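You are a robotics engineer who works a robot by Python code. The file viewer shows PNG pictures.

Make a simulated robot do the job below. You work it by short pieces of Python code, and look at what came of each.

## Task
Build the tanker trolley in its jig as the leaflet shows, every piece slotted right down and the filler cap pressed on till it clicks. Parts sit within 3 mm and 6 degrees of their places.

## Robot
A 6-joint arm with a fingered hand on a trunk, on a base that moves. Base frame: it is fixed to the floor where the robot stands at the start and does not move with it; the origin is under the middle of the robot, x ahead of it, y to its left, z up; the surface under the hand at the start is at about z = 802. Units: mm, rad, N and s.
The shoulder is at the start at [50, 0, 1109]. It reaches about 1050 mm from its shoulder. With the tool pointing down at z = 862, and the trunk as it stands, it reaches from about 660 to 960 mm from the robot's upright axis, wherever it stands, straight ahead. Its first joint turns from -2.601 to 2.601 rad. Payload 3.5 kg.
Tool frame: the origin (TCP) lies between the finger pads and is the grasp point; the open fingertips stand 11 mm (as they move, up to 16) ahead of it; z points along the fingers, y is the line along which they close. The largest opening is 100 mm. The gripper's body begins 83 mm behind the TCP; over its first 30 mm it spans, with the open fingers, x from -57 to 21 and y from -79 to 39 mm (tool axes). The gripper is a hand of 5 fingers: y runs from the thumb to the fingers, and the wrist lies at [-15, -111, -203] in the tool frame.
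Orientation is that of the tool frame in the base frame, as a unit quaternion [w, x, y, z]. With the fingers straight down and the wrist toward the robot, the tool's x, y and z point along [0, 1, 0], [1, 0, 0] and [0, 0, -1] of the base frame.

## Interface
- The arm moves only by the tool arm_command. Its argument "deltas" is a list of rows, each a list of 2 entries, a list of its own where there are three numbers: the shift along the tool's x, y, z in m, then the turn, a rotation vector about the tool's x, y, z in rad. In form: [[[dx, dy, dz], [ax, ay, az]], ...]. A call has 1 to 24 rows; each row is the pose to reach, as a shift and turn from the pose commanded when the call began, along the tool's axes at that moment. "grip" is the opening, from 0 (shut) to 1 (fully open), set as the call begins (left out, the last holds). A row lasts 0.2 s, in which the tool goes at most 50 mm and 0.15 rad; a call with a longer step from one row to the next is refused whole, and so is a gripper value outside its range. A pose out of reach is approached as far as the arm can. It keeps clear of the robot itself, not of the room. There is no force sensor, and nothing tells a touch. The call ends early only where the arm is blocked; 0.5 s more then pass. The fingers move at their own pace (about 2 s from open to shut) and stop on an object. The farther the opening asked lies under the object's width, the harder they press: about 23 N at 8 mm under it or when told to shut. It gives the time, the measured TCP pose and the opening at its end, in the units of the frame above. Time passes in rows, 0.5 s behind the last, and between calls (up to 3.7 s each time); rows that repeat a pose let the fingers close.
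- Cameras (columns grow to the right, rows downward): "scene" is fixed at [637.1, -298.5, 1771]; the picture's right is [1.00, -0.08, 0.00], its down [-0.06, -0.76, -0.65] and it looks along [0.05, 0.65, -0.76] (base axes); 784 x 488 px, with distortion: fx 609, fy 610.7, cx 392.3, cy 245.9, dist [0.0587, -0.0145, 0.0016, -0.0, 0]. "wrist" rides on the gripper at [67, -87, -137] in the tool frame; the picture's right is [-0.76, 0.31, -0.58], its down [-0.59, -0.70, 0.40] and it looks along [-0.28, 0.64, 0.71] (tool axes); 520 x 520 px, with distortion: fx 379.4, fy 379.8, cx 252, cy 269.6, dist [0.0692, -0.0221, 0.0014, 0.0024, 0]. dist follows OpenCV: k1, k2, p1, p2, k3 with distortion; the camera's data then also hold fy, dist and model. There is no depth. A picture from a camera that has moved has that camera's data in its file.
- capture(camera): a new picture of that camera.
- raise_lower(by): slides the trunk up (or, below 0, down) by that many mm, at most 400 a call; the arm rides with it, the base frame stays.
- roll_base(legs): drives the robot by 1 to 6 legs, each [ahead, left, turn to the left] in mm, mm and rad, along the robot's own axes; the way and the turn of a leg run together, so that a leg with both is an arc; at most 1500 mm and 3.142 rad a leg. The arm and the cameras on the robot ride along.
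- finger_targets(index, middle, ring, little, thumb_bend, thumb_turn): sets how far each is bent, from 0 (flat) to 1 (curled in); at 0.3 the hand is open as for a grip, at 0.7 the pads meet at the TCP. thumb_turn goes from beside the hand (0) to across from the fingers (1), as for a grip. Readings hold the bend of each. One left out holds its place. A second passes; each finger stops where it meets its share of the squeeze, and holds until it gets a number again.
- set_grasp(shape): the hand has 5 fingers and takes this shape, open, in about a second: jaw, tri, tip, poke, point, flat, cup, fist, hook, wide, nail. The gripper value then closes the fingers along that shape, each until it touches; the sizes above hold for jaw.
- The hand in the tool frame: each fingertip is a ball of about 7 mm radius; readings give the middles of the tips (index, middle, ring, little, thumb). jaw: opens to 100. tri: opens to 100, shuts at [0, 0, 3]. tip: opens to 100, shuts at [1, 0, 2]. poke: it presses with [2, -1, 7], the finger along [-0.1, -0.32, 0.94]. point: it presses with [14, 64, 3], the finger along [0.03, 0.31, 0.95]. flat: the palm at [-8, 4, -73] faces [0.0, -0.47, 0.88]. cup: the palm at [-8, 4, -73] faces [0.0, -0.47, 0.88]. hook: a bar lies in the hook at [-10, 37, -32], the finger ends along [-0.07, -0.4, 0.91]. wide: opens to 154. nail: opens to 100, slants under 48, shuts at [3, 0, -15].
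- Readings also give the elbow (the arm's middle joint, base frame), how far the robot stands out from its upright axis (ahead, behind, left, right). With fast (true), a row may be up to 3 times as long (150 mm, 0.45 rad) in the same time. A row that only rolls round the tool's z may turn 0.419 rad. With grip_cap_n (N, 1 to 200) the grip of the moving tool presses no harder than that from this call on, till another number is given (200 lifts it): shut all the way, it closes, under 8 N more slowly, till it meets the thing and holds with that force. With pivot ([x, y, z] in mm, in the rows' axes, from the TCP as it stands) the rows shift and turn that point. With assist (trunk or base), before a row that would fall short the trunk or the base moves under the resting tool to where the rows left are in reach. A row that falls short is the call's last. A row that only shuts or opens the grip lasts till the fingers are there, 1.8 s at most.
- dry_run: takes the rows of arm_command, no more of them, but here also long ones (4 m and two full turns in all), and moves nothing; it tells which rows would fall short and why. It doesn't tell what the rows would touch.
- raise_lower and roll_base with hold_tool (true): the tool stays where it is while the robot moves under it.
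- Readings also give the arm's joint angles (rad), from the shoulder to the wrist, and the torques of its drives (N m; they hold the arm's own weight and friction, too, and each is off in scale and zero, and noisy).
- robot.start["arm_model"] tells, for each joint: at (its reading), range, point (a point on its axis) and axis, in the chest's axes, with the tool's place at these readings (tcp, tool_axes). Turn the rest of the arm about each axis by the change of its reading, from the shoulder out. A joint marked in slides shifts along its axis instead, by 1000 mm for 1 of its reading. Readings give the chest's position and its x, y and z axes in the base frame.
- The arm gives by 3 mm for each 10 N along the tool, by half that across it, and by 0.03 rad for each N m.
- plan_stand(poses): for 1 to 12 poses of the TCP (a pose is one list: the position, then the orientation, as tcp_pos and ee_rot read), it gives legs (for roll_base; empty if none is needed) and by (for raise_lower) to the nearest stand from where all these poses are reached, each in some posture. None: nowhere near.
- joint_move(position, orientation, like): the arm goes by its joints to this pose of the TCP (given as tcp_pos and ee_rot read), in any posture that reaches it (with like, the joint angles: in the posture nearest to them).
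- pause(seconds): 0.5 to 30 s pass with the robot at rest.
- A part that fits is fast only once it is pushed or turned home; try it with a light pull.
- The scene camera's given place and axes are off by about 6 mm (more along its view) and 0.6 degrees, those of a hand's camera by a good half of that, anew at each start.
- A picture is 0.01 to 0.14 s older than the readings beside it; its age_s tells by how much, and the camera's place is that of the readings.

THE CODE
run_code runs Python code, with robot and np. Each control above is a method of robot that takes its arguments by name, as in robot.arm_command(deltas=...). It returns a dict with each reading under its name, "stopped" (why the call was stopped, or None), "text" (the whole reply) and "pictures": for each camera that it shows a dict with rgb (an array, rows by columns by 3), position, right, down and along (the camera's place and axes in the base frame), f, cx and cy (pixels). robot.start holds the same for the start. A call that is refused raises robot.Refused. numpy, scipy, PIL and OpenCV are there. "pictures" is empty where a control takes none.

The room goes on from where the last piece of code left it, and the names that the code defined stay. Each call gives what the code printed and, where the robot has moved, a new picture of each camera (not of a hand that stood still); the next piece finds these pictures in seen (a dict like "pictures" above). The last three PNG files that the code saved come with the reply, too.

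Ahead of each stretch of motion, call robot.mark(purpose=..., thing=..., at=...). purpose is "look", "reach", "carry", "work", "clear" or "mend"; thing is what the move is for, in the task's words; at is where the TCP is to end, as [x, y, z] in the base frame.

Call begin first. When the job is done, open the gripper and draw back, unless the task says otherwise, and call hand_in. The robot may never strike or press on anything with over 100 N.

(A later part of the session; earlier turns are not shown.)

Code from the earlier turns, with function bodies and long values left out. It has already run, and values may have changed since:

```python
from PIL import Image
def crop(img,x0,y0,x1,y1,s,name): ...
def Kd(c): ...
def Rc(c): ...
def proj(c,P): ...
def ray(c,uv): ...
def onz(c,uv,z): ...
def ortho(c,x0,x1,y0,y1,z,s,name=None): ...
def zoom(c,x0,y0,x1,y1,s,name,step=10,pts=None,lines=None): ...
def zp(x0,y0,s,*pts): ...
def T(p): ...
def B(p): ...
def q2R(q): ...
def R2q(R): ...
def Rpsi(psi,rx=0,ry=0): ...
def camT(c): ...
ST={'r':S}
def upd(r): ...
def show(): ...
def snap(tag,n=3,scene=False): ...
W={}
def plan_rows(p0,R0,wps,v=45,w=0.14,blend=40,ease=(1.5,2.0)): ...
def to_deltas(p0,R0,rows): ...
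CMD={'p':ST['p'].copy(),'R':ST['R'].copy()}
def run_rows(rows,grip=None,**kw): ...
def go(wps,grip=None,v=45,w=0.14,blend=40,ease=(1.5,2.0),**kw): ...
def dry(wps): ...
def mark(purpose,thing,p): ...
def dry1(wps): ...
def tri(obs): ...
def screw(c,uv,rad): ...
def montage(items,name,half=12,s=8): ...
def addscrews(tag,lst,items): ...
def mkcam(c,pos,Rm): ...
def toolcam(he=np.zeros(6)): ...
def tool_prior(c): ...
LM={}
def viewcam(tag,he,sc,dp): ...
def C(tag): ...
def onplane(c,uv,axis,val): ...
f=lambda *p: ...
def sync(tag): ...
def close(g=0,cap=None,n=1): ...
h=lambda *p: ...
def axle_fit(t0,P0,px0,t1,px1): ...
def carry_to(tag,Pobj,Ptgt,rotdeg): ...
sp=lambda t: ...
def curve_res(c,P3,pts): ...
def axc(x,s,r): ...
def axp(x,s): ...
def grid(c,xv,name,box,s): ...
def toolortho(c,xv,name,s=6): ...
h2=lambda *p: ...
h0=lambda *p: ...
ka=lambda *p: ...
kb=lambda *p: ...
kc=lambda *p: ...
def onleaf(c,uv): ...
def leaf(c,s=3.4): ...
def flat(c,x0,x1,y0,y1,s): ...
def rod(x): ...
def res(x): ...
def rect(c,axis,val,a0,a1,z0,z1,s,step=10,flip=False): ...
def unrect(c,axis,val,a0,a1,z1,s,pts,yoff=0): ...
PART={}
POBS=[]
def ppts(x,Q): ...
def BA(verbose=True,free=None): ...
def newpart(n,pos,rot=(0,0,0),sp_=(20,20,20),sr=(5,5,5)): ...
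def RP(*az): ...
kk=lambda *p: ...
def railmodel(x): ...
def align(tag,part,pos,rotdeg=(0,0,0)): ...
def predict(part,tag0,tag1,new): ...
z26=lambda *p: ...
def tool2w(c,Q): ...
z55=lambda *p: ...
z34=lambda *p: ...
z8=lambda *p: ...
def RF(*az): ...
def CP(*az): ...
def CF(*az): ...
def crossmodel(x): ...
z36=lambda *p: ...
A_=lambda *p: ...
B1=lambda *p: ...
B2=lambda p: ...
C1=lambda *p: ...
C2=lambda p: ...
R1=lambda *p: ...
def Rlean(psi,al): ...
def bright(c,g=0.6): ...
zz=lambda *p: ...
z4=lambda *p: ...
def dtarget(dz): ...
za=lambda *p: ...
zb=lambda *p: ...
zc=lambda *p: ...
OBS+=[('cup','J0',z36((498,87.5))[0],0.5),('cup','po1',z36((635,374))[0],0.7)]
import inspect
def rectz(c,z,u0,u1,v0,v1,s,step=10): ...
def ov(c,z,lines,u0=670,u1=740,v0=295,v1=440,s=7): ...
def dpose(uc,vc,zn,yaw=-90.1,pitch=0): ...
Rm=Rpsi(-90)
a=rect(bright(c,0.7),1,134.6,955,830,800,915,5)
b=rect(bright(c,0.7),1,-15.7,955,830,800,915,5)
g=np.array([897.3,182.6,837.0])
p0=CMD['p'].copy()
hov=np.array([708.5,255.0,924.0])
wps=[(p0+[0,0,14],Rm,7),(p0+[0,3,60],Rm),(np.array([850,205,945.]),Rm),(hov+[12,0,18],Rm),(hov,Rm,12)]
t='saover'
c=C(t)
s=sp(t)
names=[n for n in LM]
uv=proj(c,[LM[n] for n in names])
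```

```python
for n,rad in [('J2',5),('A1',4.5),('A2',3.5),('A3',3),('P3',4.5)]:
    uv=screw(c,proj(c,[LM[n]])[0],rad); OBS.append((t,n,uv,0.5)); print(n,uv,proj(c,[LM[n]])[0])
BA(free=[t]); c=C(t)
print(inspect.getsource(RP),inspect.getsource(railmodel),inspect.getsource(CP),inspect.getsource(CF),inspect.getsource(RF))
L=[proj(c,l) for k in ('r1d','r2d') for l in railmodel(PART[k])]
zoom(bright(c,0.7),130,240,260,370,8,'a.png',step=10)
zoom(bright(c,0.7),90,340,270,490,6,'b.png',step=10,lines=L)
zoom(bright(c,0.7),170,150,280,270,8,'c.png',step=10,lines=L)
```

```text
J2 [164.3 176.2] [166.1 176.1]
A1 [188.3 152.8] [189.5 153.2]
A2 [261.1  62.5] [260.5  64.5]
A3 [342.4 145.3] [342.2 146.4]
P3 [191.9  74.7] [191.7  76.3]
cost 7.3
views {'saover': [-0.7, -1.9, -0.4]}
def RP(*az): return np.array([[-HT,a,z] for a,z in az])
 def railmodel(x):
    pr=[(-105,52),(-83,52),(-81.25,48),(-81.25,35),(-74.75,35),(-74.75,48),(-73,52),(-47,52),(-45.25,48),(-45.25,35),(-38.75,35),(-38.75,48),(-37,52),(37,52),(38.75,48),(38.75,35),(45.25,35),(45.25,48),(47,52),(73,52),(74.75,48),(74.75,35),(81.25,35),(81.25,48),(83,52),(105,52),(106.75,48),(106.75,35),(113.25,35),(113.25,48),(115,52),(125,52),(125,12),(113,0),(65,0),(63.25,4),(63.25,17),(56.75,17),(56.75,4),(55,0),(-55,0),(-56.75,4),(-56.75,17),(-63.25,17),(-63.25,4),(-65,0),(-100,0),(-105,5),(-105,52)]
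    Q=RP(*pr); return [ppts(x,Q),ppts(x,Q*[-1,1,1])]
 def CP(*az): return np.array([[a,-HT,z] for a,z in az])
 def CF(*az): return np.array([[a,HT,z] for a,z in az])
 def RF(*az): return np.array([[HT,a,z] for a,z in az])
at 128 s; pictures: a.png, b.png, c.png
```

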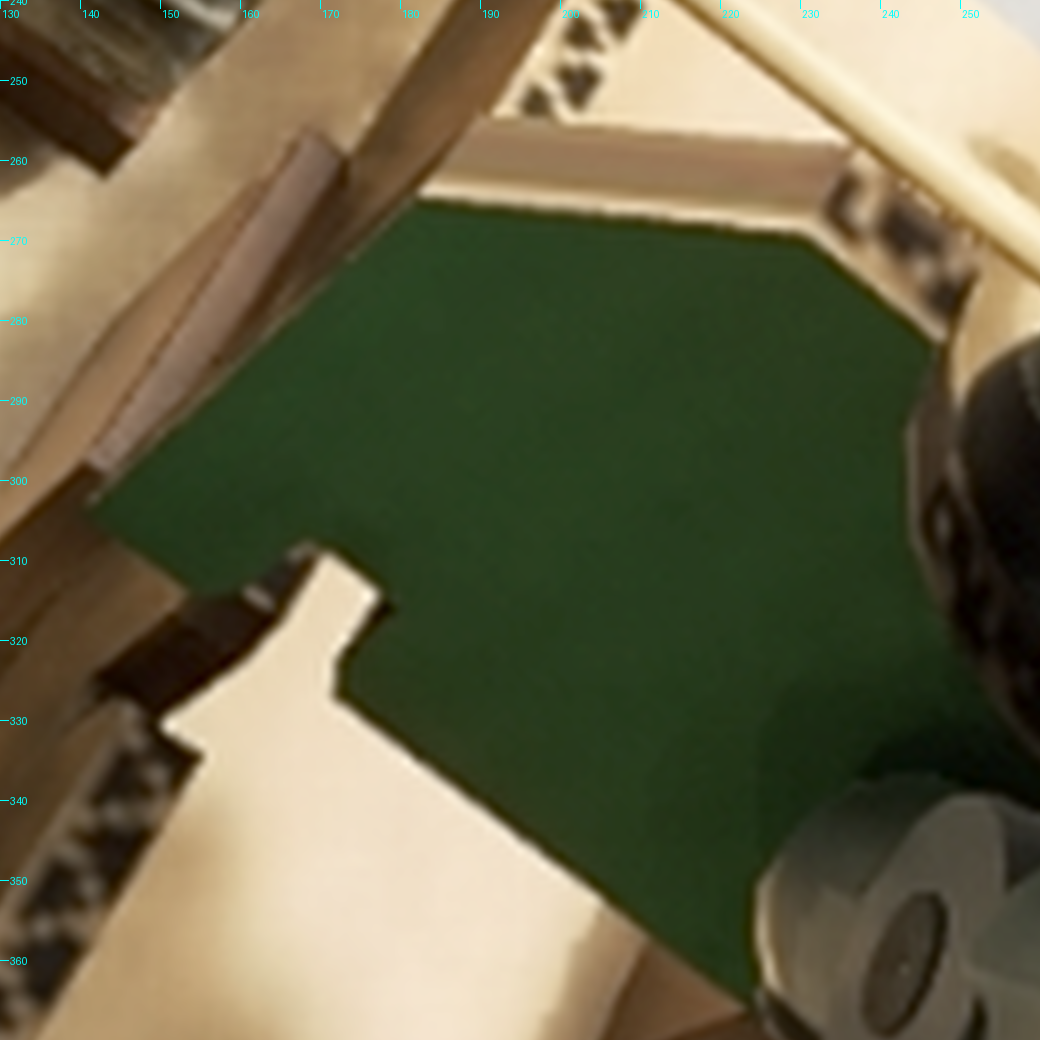

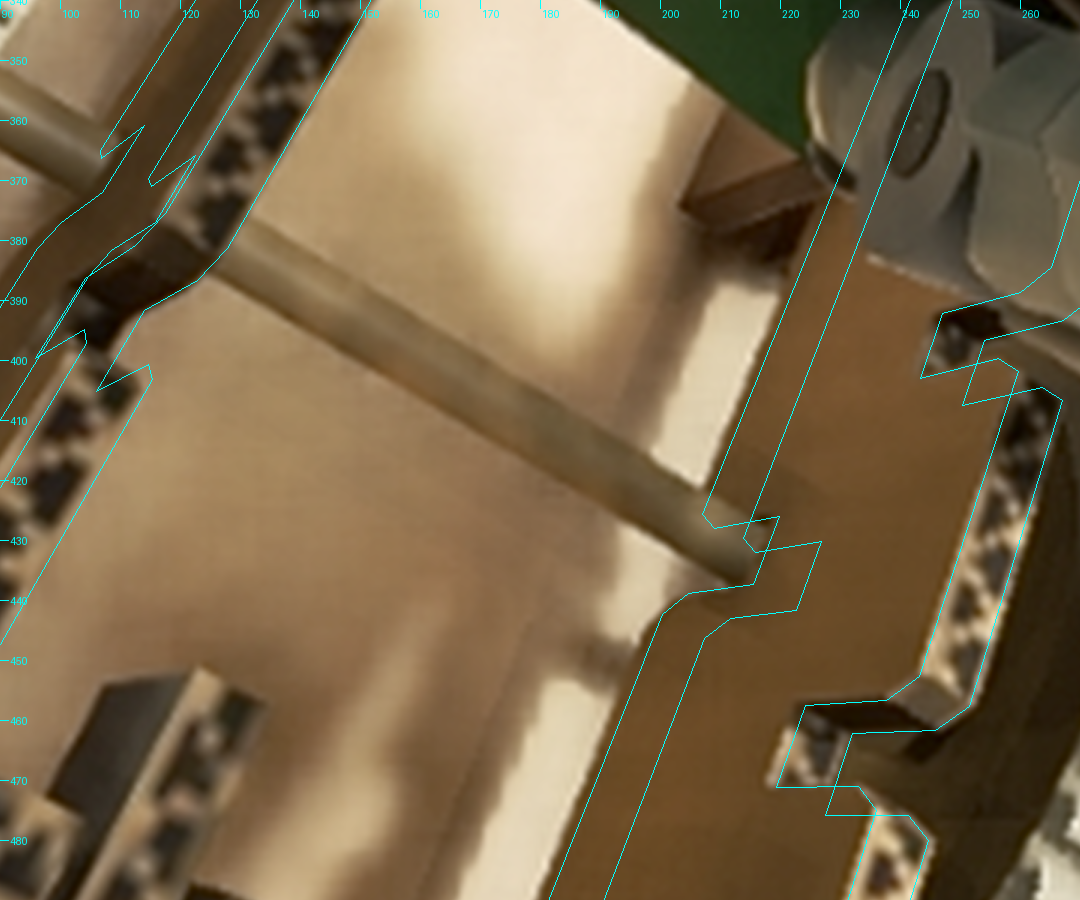

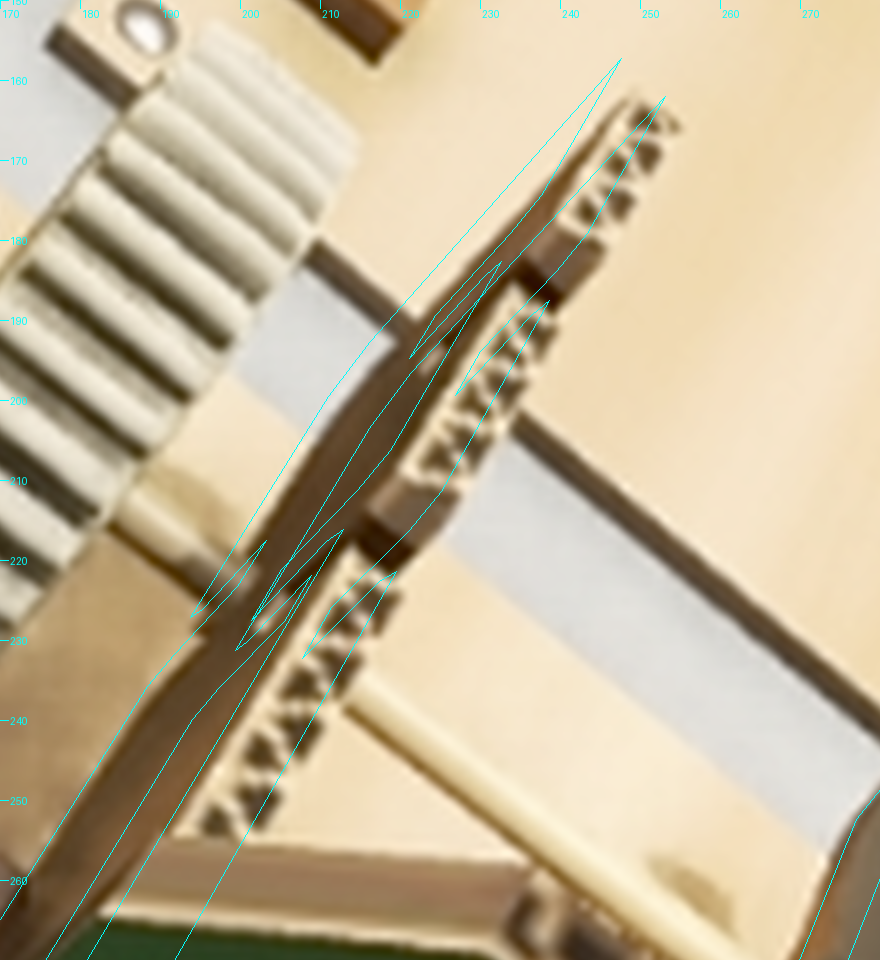

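```python
def renew(new,old,sp_=(2,2,0.3),sr=(0.2,1.5,1.5)): newpart(new,PART[old][:3],np.degrees(PART[old][3:]),sp_=sp_,sr=sr)
renew('r1e','r1d'); renew('r2e','r2d')
POBS.append((t,'r1e',np.vstack([RF((-105,52),(-83,52),(-47,52),(47,52),(73,52),(83,52)),RP((-105,52),(-83,52),(-47,52),(47,52),(73,52),(83,52))]),
  np.array([(249.2,161.5),(240.0,177.5),(220.8,207.5),(145.5,327.5),(117.3,375.5),(103,397),(255.3,165.7),(245.8,181.8),(227.3,212.0),(155.5,334.5),(127.8,381.5),(113.5,403)]),0.8))
POBS.append((t,'r2e',np.vstack([RF((45.25,35),(38.75,35),(81.25,35),(74.75,35),(73,52),(83,52)),RP((73,52),(83,52))]),
  np.array([(243,403),(247,392),(217.8,470.5),(223.5,457.5),(243.5,452.5),(235.5,475),(252,457.5),(245,479.5)]),0.8))
newpart('sa',[704,255,894.5],(0,0,0),sp_=(3,1.5,3),sr=(2,3,2))
SQ=np.vstack([CF((48.7,0),(48.7,43.9),(35.8,59.2),(27.6,59.2),(39.25,13),(32.75,13),(41,0),(31,0)),CP((48.7,43.9),(35.8,59.2),(27.6,59.2))])
POBS.append((t,'sa',SQ,np.array([(140.3,304.0),(182,264.5),(230.7,269.2),(247.5,283.0),(168.5,307.3),(179.5,315.5),(155,314.5),(171.5,327.2),(189,254.5),(237.8,258.2),(252.5,272.5)]),0.7))
POBS.append((t,'sa',CF((-30,0),(30,0)),np.array([(190,340.3),(205,351.6),(222,364.3)]),0.5,'line'))
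BA(free=[t,'sa','r1e','r2e']); c=C(t)
def saddlemodel(x):
    arc=[(28.6*np.sin(a),66.3-28.6*np.cos(a)) for a in np.linspace(0,1.315,8)]
    hp=arc+[(35.8,59.2),(48.7,43.9),(48.7,0),(41,0),(39.25,4),(39.25,13),(32.75,13),(32.75,4),(31,0),(0,0)]
    Q=CP(*(hp+[(-a,z) for a,z in hp[::-1]])); return [ppts(x,Q),ppts(x,Q*[1,-1,1])]
zoom(bright(s,0.7),295,200,370,260,13,'a.png',step=10,lines=[proj(s,saddlemodel(PART['sa'])[0])])
zoom(bright(s,0.7),295,200,370,260,13,'b.png',step=10)
for k in ('r2e','r1e'): print(k,ppts(PART[k],[[0,42,52],[0,42,35],[0,-42,52],[0,78,52],[0,-78,52]]))
print(ppts(PART['sa'],[[-36,0,0],[36,0,0],[-36,0,13],[36,0,13]]))
```

```text
saover {'P3': [-0.8, 0.3]}
saover r1e [0.9, -1.2, -0.2, -0.4, -0.3, 1.0, 1.4, -0.4, -0.7, 0.1, 0.0, 0.3, 0.3, -0.7, -0.2, 0.1, -0.4, 1.6, 0.5, -1.6, -1.0, 0.2, 0.3, 0.4]
saover r2e [0.1, -0.2, -0.0, 0.1, 1.0, 0.2, 0.2, -0.3, -0.3, 0.0, 0.4, -0.2, -0.7, 0.1, -0.6, 0.3]
saover sa [-0.1, 0.3, 0.7, -0.5, -0.2, -0.6, 0.4, -0.3, 0.2, -0.3, 1.0, 0.2, -1.0, -0.2, -0.1, -0.3, -0.0, 0.5, -1.9, 0.8, 0.3, 0.4]
saover sa [0.2, -0.1, -0.2]
cost 29.5
views {'saover': [-0.8, -2.0, -0.3]}
sa [704.7 256.7 897.1] [1.23, 0.68, -3.0] sd [0.5 0.8 1.3] [0.43, 0.3, 0.41]
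r1e [739.6 212.4 833.8] [0.18, 0.93, -0.63] sd [1.2 0.6 0.3] [0.18, 1.23, 0.14]
r2e [668.9 212.4 834.1] [-0.37, -0.31, -0.48] sd [0.9 0.6 0.3] [0.19, 1.02, 0.63]
r2e [[668.9 254.7 885.9]
 [669.  254.6 868.9]
 [668.2 170.7 886.4]
 [669.2 290.7 885.6]
 [667.9 134.7 886.7]]
r1e [[740.9 254.3 886. ]
 [740.6 254.3 869. ]
 [740.  170.3 885.7]
 [741.3 290.3 886.1]
 [739.6 134.3 885.6]]
[[668.7 258.6 897.5]
 [740.6 254.8 896.6]
 [668.9 258.3 910.5]
 [740.7 254.5 909.6]]
at 128 s; pictures: a.png, b.png
```

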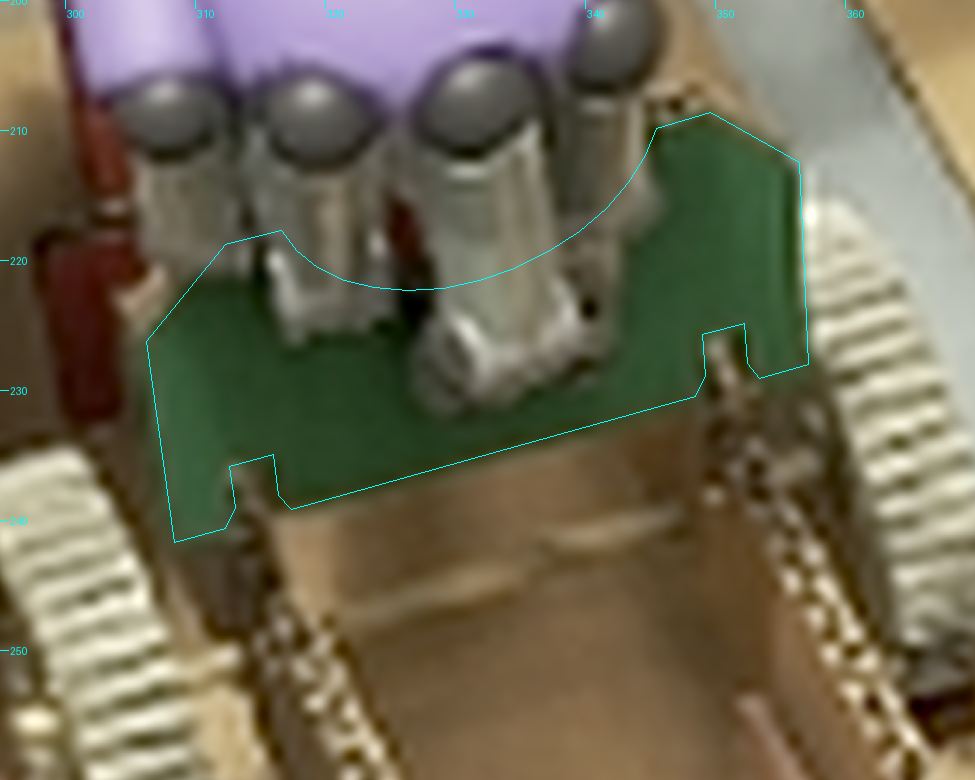

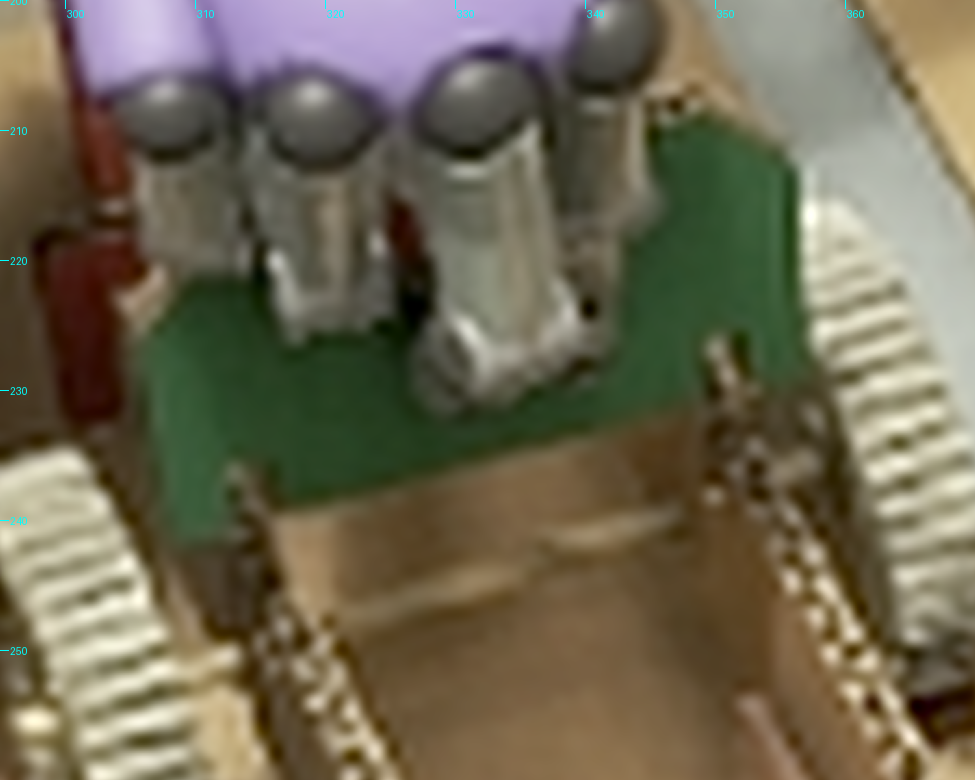

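```python
from scipy.ndimage import map_coordinates, gaussian_filter1d
def edgepts(c,P0,P1,n=6,rng=2.5,chan=None,f0=0.1,f1=0.9):
    "subpixel edge points near the picture of the 3D segment P0-P1"
    img=c['rgb'].astype(float); 
    A=img@np.array(chan if chan is not None else [0.33,0.34,0.33])
    fs=np.linspace(f0,f1,n); uv=proj(c,[np.array(P0)*(1-f)+np.array(P1)*f for f in fs]); e=proj(c,[P0,P1]); d=e[1]-e[0]; L=np.linalg.norm(d); d/=L; nn=np.array([-d[1],d[0]])
    out=[];off=[]; ss=np.arange(-rng-1,rng+1.01,0.1); al=np.linspace(-1,1,7)*max(1.0,min(4,L*(f1-f0)/n/2))
    for q in uv:
        pts=q[None,None]+ss[:,None,None]*nn+al[None,:,None]*d
        pr=map_coordinates(A,[pts[...,1],pts[...,0]],order=3,mode='nearest').mean(1)
        g=np.abs(gaussian_filter1d(pr,4,order=1)); g[np.abs(ss)>rng]=0; k=g.argmax(); out.append(q+ss[k]*nn); off.append(ss[k])
    return np.array(out),np.round(off,1)
def addedge(tag,part,Q,sig=0.5,**kw):
    cc=sp(tag[2:]) if tag.startswith('S:') else C(tag)
    P=ppts(PART[part],Q); uv,off=edgepts(cc,P[0],P[1],**kw); print(tag,np.round(Q,0).tolist(),off)
    Q=np.array(Q,float); ext=np.array([Q[0]-(Q[1]-Q[0])*0.2,Q[0],(Q[0]+Q[1])/2,Q[1],Q[1]+(Q[1]-Q[0])*0.2])
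    POBS.append((tag,part,ext,uv,sig,'line'))
red=[1,0,0]
addedge('S:'+t,'sa',CP((-30,0),(30,0)),chan=red,sig=0.6)
addedge('S:'+t,'sa',CP((48.7,15),(48.7,40)),chan=red,n=2,sig=0.6)
addedge('S:'+t,'sa',CP((35.8,59.2),(48.7,43.9)),chan=red,n=2,sig=0.6)
BA(free=[t,'sa','r1e','r2e']); c=C(t)
for k in ('r2e','r1e'): print(k,ppts(PART[k],[[0,42,52],[0,42,35]]))
print(ppts(PART['sa'],[[-36,0,0],[36,0,0],[-36,0,13],[36,0,13]]))
newpart('sar',[893.5,182.5,806.6],(0,0,0),sp_=(3,3,5),sr=(2,2,2))
POBS.append(('sagrip','sar',np.vstack([CF((48.7,43.9),(35.8,59.2),(27.6,59.2)),CP((48.7,43.9),(35.8,59.2))]),np.array([(180.7,266.3),(230.7,271.5),(247.5,283.5),(187,255.8),(237,259.5)]),0.7))
BA(free=['sagrip','sar']); print(C('sagrip')['tp'],c['tp'])
```

```text
S:saover [[-30.0, -3.0, 0.0], [30.0, -3.0, 0.0]] [0.4 0.3 0.4 0.5 0.5 0.4]
S:saover [[49.0, -3.0, 15.0], [49.0, -3.0, 40.0]] [-0.2 -0.1]
S:saover [[36.0, -3.0, 59.0], [49.0, -3.0, 44.0]] [-0.4  0.4]
S:saover sa [0.1, -0.0, 0.1, 0.2, 0.2, 0.1]
S:saover sa [-0.2, -0.1]
S:saover sa [-0.7, 0.1]
saover {'P3': [-0.8, 0.3]}
saover r1e [1.0, -1.2, -0.1, -0.5, -0.3, 0.9, 1.4, -0.5, -0.8, 0.1, -0.0, 0.3, 0.3, -0.7, -0.2, 0.1, -0.4, 1.6, 0.5, -1.6, -1.0, 0.2, 0.3, 0.4]
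saover r2e [0.1, -0.3, -0.0, 0.1, 1.0, 0.2, 0.1, -0.3, -0.3, 0.0, 0.4, -0.2, -0.7, 0.1, -0.6, 0.4]
saover sa [-0.1, 0.4, 0.8, -0.4, -0.2, -0.6, 0.3, -0.3, 0.2, -0.3, 1.0, 0.1, -1.1, -0.2, -0.2, -0.4, -0.0, 0.6, -1.9, 0.9, 0.2, 0.4]
saover sa [0.2, -0.1, -0.3]
cost 30.4
views {'saover': [-0.8, -2.1, -0.5]}
sa [704.6 256.4 896.6] [1.31, 0.62, -2.94] sd [0.4 0.4 0.6] [0.33, 0.26, 0.39]
r1e [739.6 212.4 833.8] [0.19, 0.94, -0.63] sd [1.1 0.6 0.3] [0.18, 1.23, 0.14]
r2e [668.9 212.3 834.1] [-0.37, -0.29, -0.49] sd [0.9 0.6 0.3] [0.19, 1.02, 0.63]
r2e [[669.  254.7 885.9]
 [669.1 254.5 868.9]]
r1e [[740.9 254.2 886. ]
 [740.7 254.3 869. ]]
[[668.6 258.2 897. ]
 [740.5 254.5 896.2]
 [668.8 257.9 910. ]
 [740.7 254.2 909.2]]
sagrip sar [0.4, -0.4, -0.1, -0.9, 0.9, 0.4, -0.0, 0.2, -1.5, 0.6]
cost 5.2
views {'sagrip': [-1.0, -0.2, 0.1]}
sar [895.8 182.9 809.3] [-0.4, -0.53, 0.82] sd [1.  2.  2.2] [1.37, 1.19, 1.22]
[897.6 182.9 837.6] [707.8 254.2 925.6]
at 128 s; pictures: none, as the robot has not moved
```

```python
sync(t)
p,R=align(t,'sa',[704.8,254.45,888.5],(0,0,-0.3))
mark('carry','saddle',p-[0,0,32.5])
r=go([(p,R,5)])
show()
t0=t; t='salow'; snap(t,4,True); W[t]['sig']=(1.2,0.002)
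predict('sa',t0,t,'sb')
c=C(t); s=sp(t)
for n,rad in [('J2',5),('A1',4.5),('A2',3.5),('A3',3),('P3',4.5)]:
    uv=screw(c,proj(c,[LM[n]])[0],rad); OBS.append((t,n,uv,0.5))
BA(free=[t]); c=C(t); predict('sa',t0,t,'sb'); print(PART['sb'][:3],np.degrees(PART['sb'][3:]))
L=[proj(c,l) for k in ('r1e','r2e') for l in railmodel(PART[k])]+[proj(c,saddlemodel(PART['sb'])[1])]
zoom(bright(c,0.6),110,240,280,420,6,'a.png',step=10,lines=L)
zoom(bright(c,0.6),110,240,280,420,6,'b.png',step=10)
zoom(bright(s,0.7),295,200,370,260,13,'c.png',step=10,lines=[proj(s,saddlemodel(PART['sb'])[0])])
```

```text
err p [ 1.   0.2 -0.8] rot(deg, table axes) [-0.52, 0.08, 0.19]
tcp [708.7 253.3 916.8] psi -87.20 zaxis [0.0052, -0.019, -0.9998] grip 1.5 tri stopped None t 129.5
  q [-0.581, 1.484, 0.0, 0.063, -0.579, -1.812, 2.059] tq [1.38, 9.73, 1.18, -2.01, -0.8, -0.58, -0.28] base [150.3, 131.1, 0.346] chest [150.9, 129.4, 1164.9]
  tips [[7.2, 7.0, 1.6], [-8.8, 6.6, 4.3], [-22.8, -20.5, -55.3], [-32.4, -17.2, -63.1], [-0.4, -9.2, 3.1]] bend [0.7, 0.7, 1.0, 1.0, 0.69, 1.0]
salow {'A2': [-0.9, 0.7]}
cost 7.0
views {'salow': [0.1, -1.0, -0.6]}
[704.8 254.4 887.6] [-0.1  0.1 -0.2]
at 130 s; pictures: scene, wrist, a.png, b.png, c.png
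```

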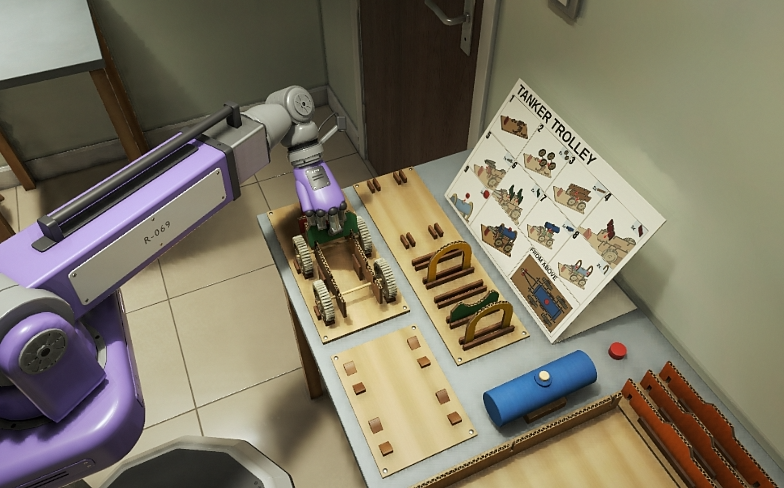

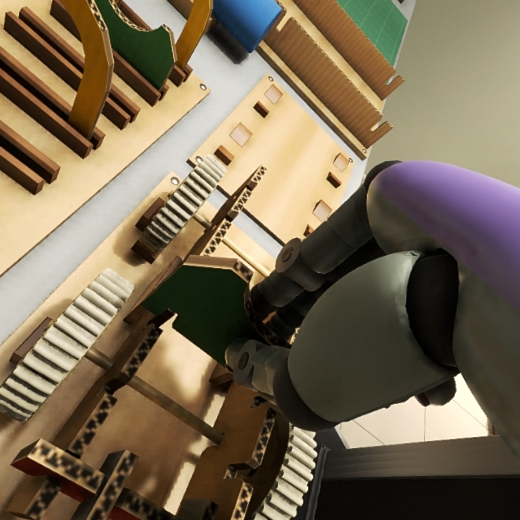

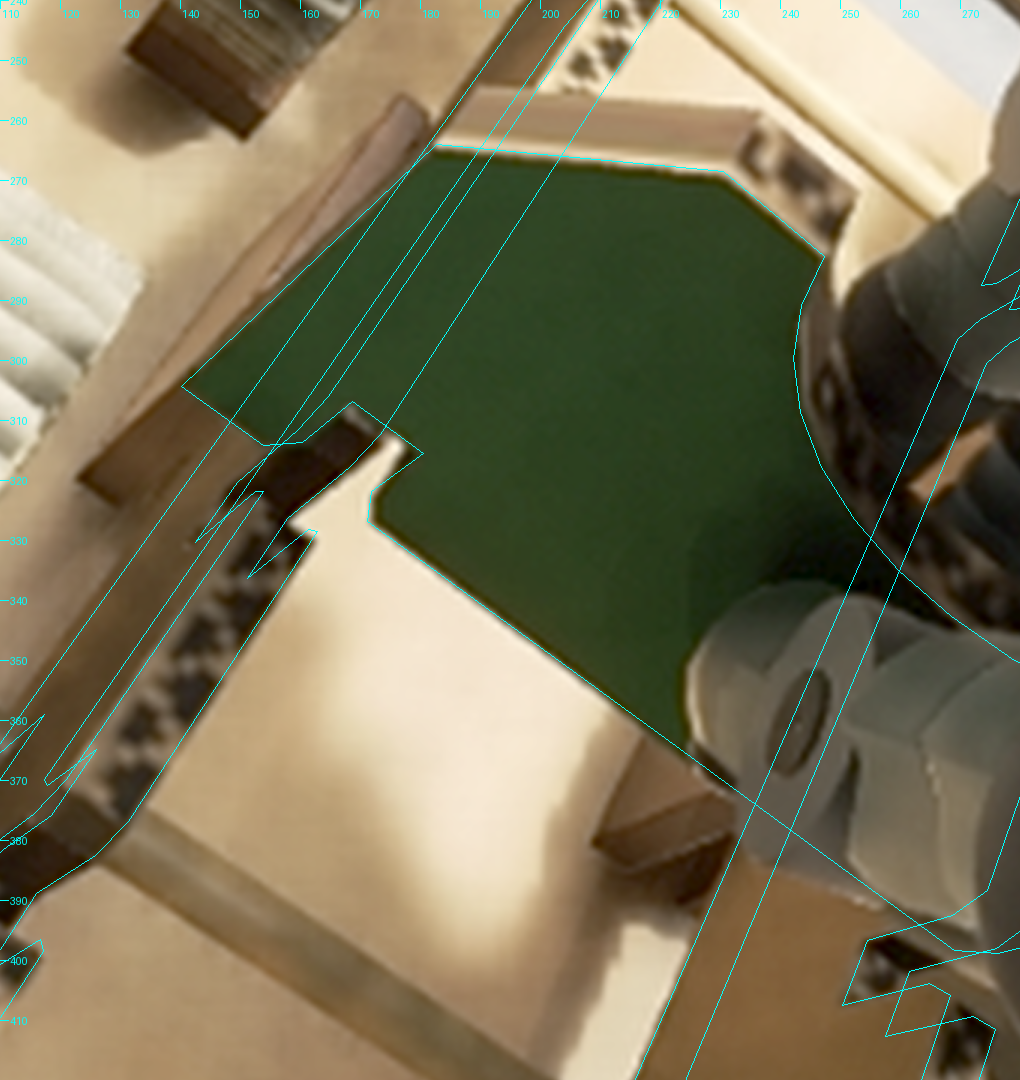

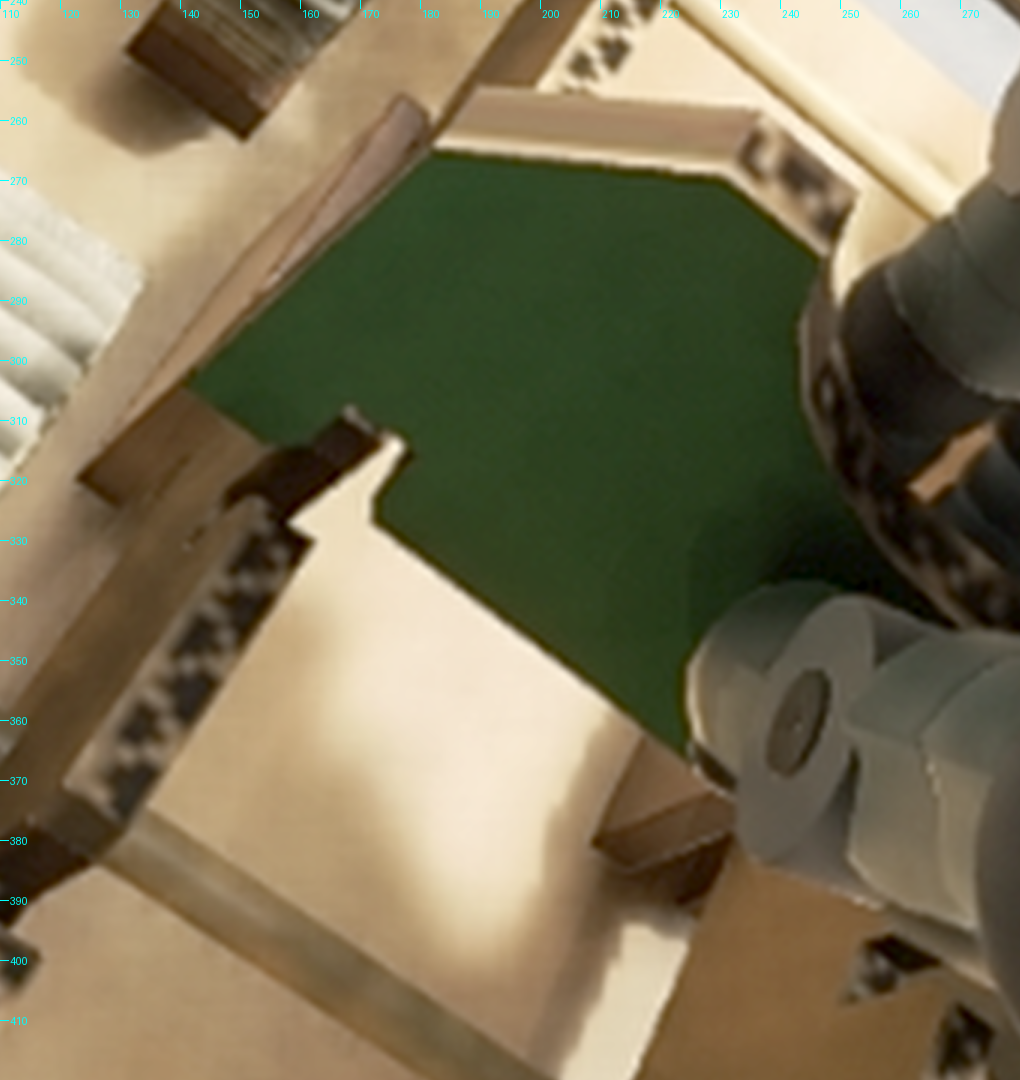

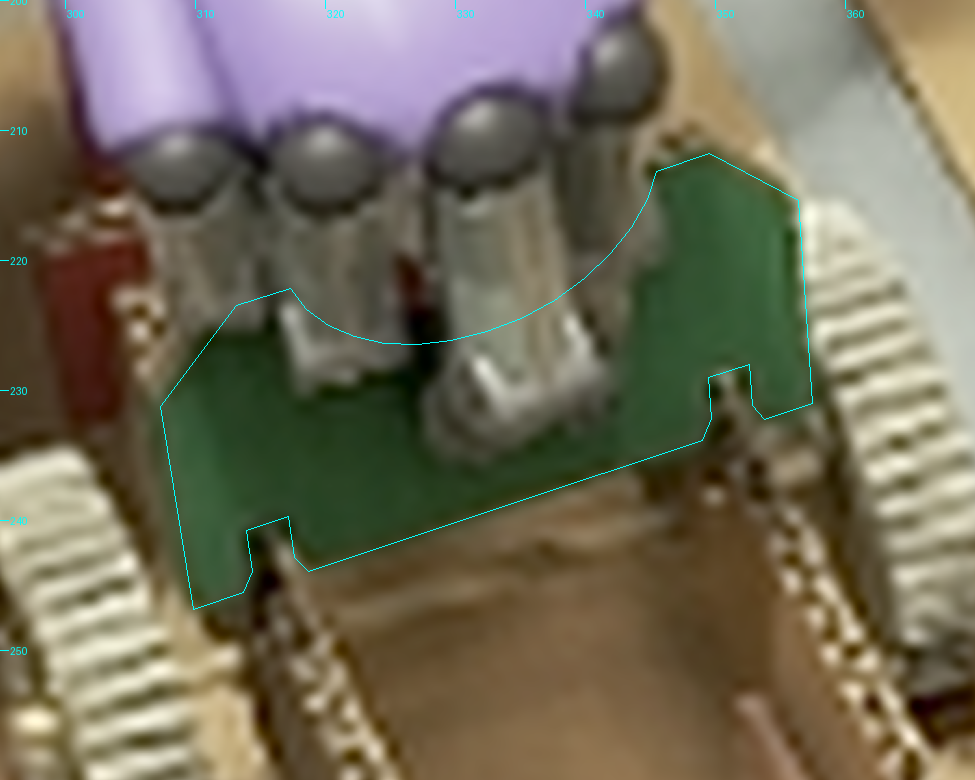

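```python
p0=CMD['p'].copy(); R=CMD['R'].copy()
r=go([(p0+[0,0,-10],R,6),(p0+[0,0,-32.6],R,5)],blend=3)
show()
t0=t; t='sain'; snap(t,4,True); W[t]['sig']=(1.2,0.002)
c=C(t); s=sp(t)
for n,rad in [('J2',5),('A1',4.5),('A2',3.5),('A3',3),('P3',4.5)]:
    uv=screw(c,proj(c,[LM[n]])[0],rad); OBS.append((t,n,uv,0.5))
BA(free=[t]); c=C(t); predict('sb',t0,t,'sc'); print(PART['sc'][:3],np.degrees(PART['sc'][3:]))
L=[proj(c,l) for k in ('r1e','r2e') for l in railmodel(PART[k])]+[proj(c,saddlemodel(PART['sc'])[1])]
zoom(bright(c,0.6),110,230,320,440,5,'a.png',step=10,lines=L)
zoom(bright(s,0.7),295,200,370,275,13,'c.png',step=10,lines=[proj(s,saddlemodel(PART['sc'])[0])])
```

```text
err p [ 0.7 -0.3  1.6] rot(deg, table axes) [-0.52, 0.08, 0.19]
tcp [708.4 252.8 886.6] psi -87.20 zaxis [0.0052, -0.019, -0.9998] grip 1.6 tri stopped None t 131.3
  q [-0.579, 1.426, 0.0, 0.066, -0.572, -1.763, 2.091] tq [1.36, 9.04, 1.18, -3.54, -0.63, -0.63, -0.28] base [150.3, 131.1, 0.346] chest [151.3, 128.7, 1164.8]
  tips [[8.0, 7.4, 2.3], [-8.8, 6.6, 4.3], [-22.8, -20.5, -55.3], [-32.4, -17.2, -63.1], [-0.4, -9.2, 3.1]] bend [0.7, 0.7, 1.0, 1.0, 0.69, 1.0]
sain {'A2': [-0.9, 0.4]}
cost 6.9
views {'sain': [-0.1, -0.8, -0.4]}
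[705.1 253.8 856.4] [-0.2  0.1 -0.2]
at 131 s; pictures: scene, wrist, a.png, c.png
```

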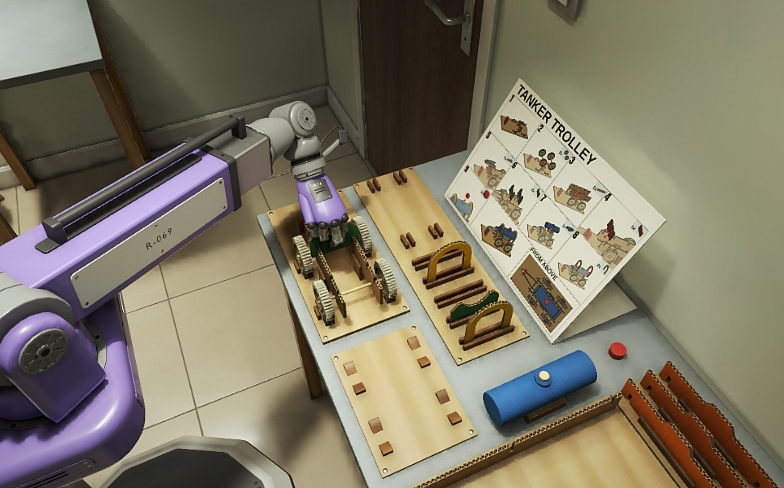

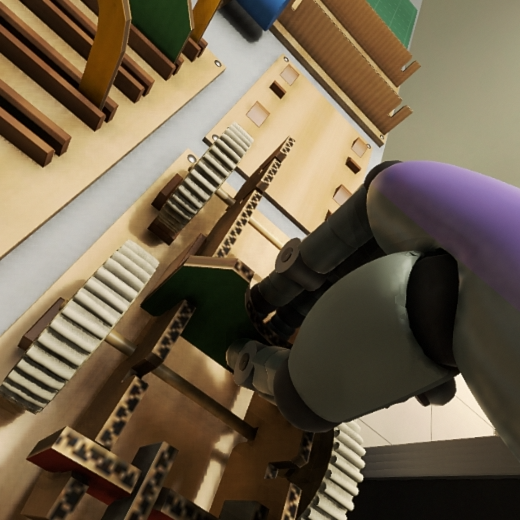

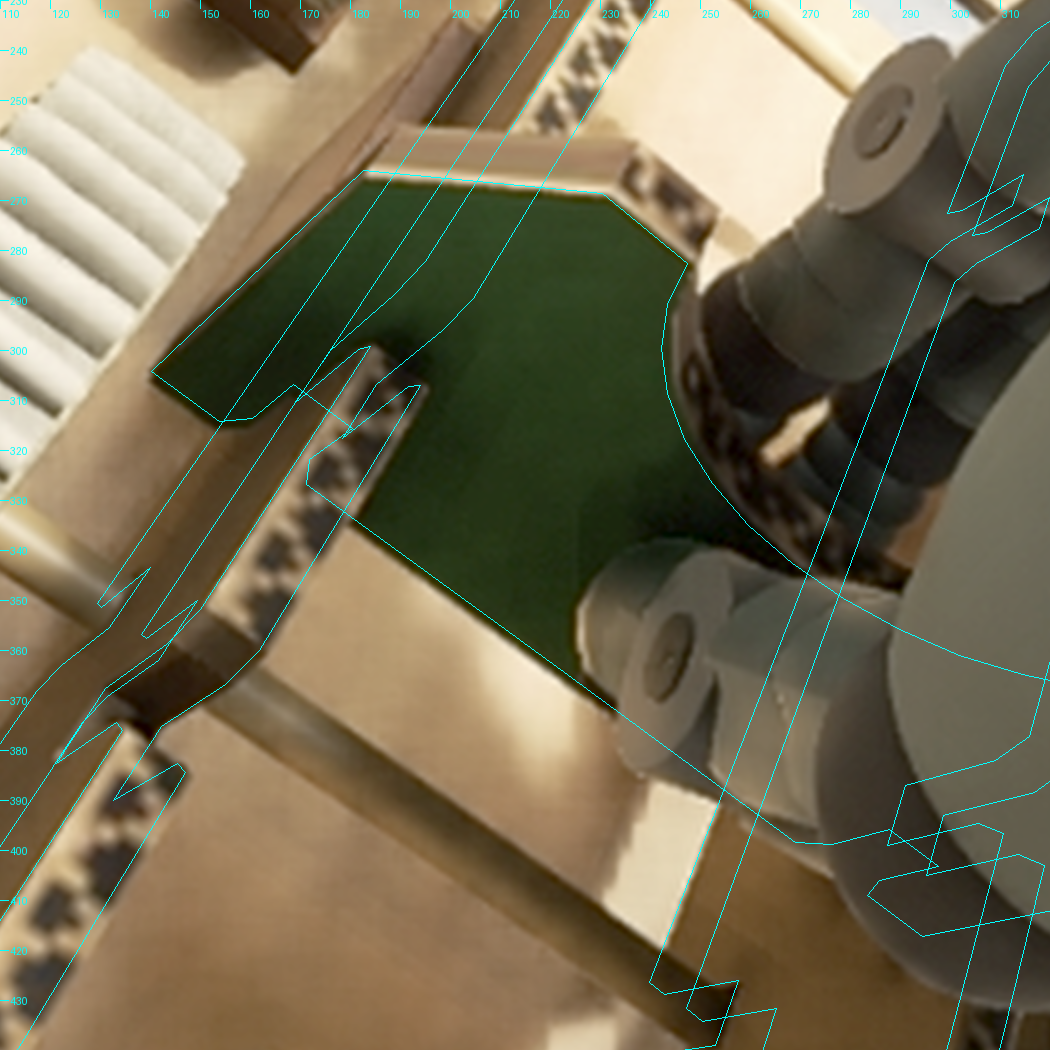

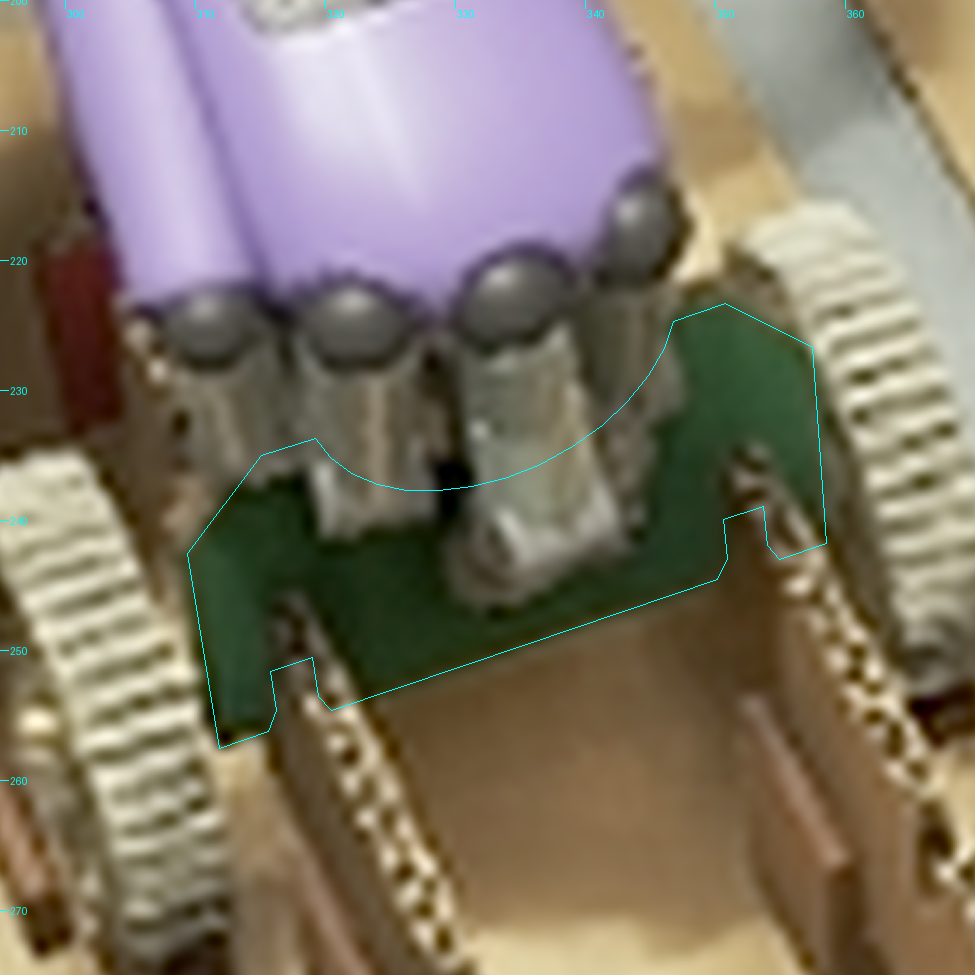

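```python
mark('clear','saddle',CMD['p']+[0,0,55])
r=close(0.14,n=3)
t='sarel'; snap(t,3,True); W[t]['sig']=(1.2,0.002)
show()
assert ST['r']['grip_width']>11
p0=CMD['p'].copy(); R=CMD['R'].copy()
pre=np.array([897.0,32.5,872.0])
wps=[(p0+[0,0,22],R,12),(p0+[0,0,62],R),(np.array([880,55,950.]),Rm),(pre+[0,0,45],Rm),(pre,Rm,22)]
rows=plan_rows(CMD['p'],CMD['R'],wps,45,0.14,30,(1.5,2.0)); print(len(rows),[np.round(r_[0]).tolist() for r_ in rows]); print(dry1(wps))
mark('reach','saddle',pre-[0,0,35])
r=run_rows(rows)
show()
t='sbpre'; snap(t,4,True); W[t]['sig']=(1.2,0.002)
c=C(t); s=sp(t)
names=[n for n in LM]; uv=proj(c,[LM[n] for n in names])
print({n:np.round(a,1).tolist() for n,a in zip(names,uv) if 0<a[0]<520 and 0<a[1]<520})
zoom(bright(c,0.8),0,0,520,520,2,'a.png',step=20,pts=uv)
newpart('sseat',[704.8,254.3,856.0])
zoom(bright(s,0.7),280,170,420,340,6,'b.png',step=10,lines=[proj(s,saddlemodel(PART['sseat'])[0])])
```

```text
err p [ 0.7 -0.5  1.3] rot(deg, table axes) [-0.52, 0.08, 0.19]
tcp [708.5 252.7 886.3] psi -87.20 zaxis [0.0052, -0.019, -0.9998] grip 14.6 tri stopped None t 133.2
  q [-0.579, 1.426, 0.0, 0.066, -0.572, -1.763, 2.091] tq [1.09, 9.45, 1.05, -2.98, -0.78, -0.53, -0.24] base [150.3, 131.1, 0.346] chest [151.4, 128.7, 1164.7]
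  tips [[8.4, 14.3, 4.6], [-9.5, 13.8, 3.7], [-23.9, -16.9, -40.6], [-32.9, -16.4, -49.5], [-0.1, -16.1, 1.7]] bend [0.64, 0.65, 0.94, 0.96, 0.63, 1.0]
14 [[708.0, 253.0, 889.0], [708.0, 253.0, 899.0], [708.0, 253.0, 922.0], [719.0, 240.0, 945.0], [746.0, 209.0, 948.0], [774.0, 177.0, 948.0], [802.0, 145.0, 949.0], [829.0, 113.0, 949.0], [857.0, 81.0, 950.0], [882.0, 52.0, 940.0], [895.0, 35.0, 915.0], [897.0, 32.0, 893.0], [897.0, 32.0, 877.0], [897.0, 32.0, 872.0]]
every row is in reach
err p [4.5 0.  1.2] rot(deg, table axes) [-0.72, -0.11, 0.12]
tcp [901.5  32.5 873.2] psi -89.88 zaxis [0.0019, -0.0125, -0.9999] grip 14.6 tri stopped None t 136.5
  q [-0.117, 1.433, 0.0, 0.18, -0.653, -1.529, 1.751] tq [1.42, 11.48, 0.99, -3.0, -0.79, -0.21, -0.2] base [150.3, 131.1, 0.346] chest [151.0, 127.3, 1165.4]
  tips [[8.4, 14.3, 4.6], [-9.5, 13.8, 3.7], [-22.3, -15.5, -40.6], [-32.9, -16.4, -49.5], [0.1, -14.1, 1.9]] bend [0.64, 0.65, 0.93, 0.96, 0.63, 1.0]
{'A2': [368.1, 258.3], 'A3': [467.0, 343.9], 'P2': [156.8, 223.2], 'P3': [307.3, 335.7], 'A1': [330.6, 506.7], 'k2': [243.2, 492.5], 'k3': [270.4, 402.9]}
at 137 s; pictures: scene, wrist, a.png, b.png
```

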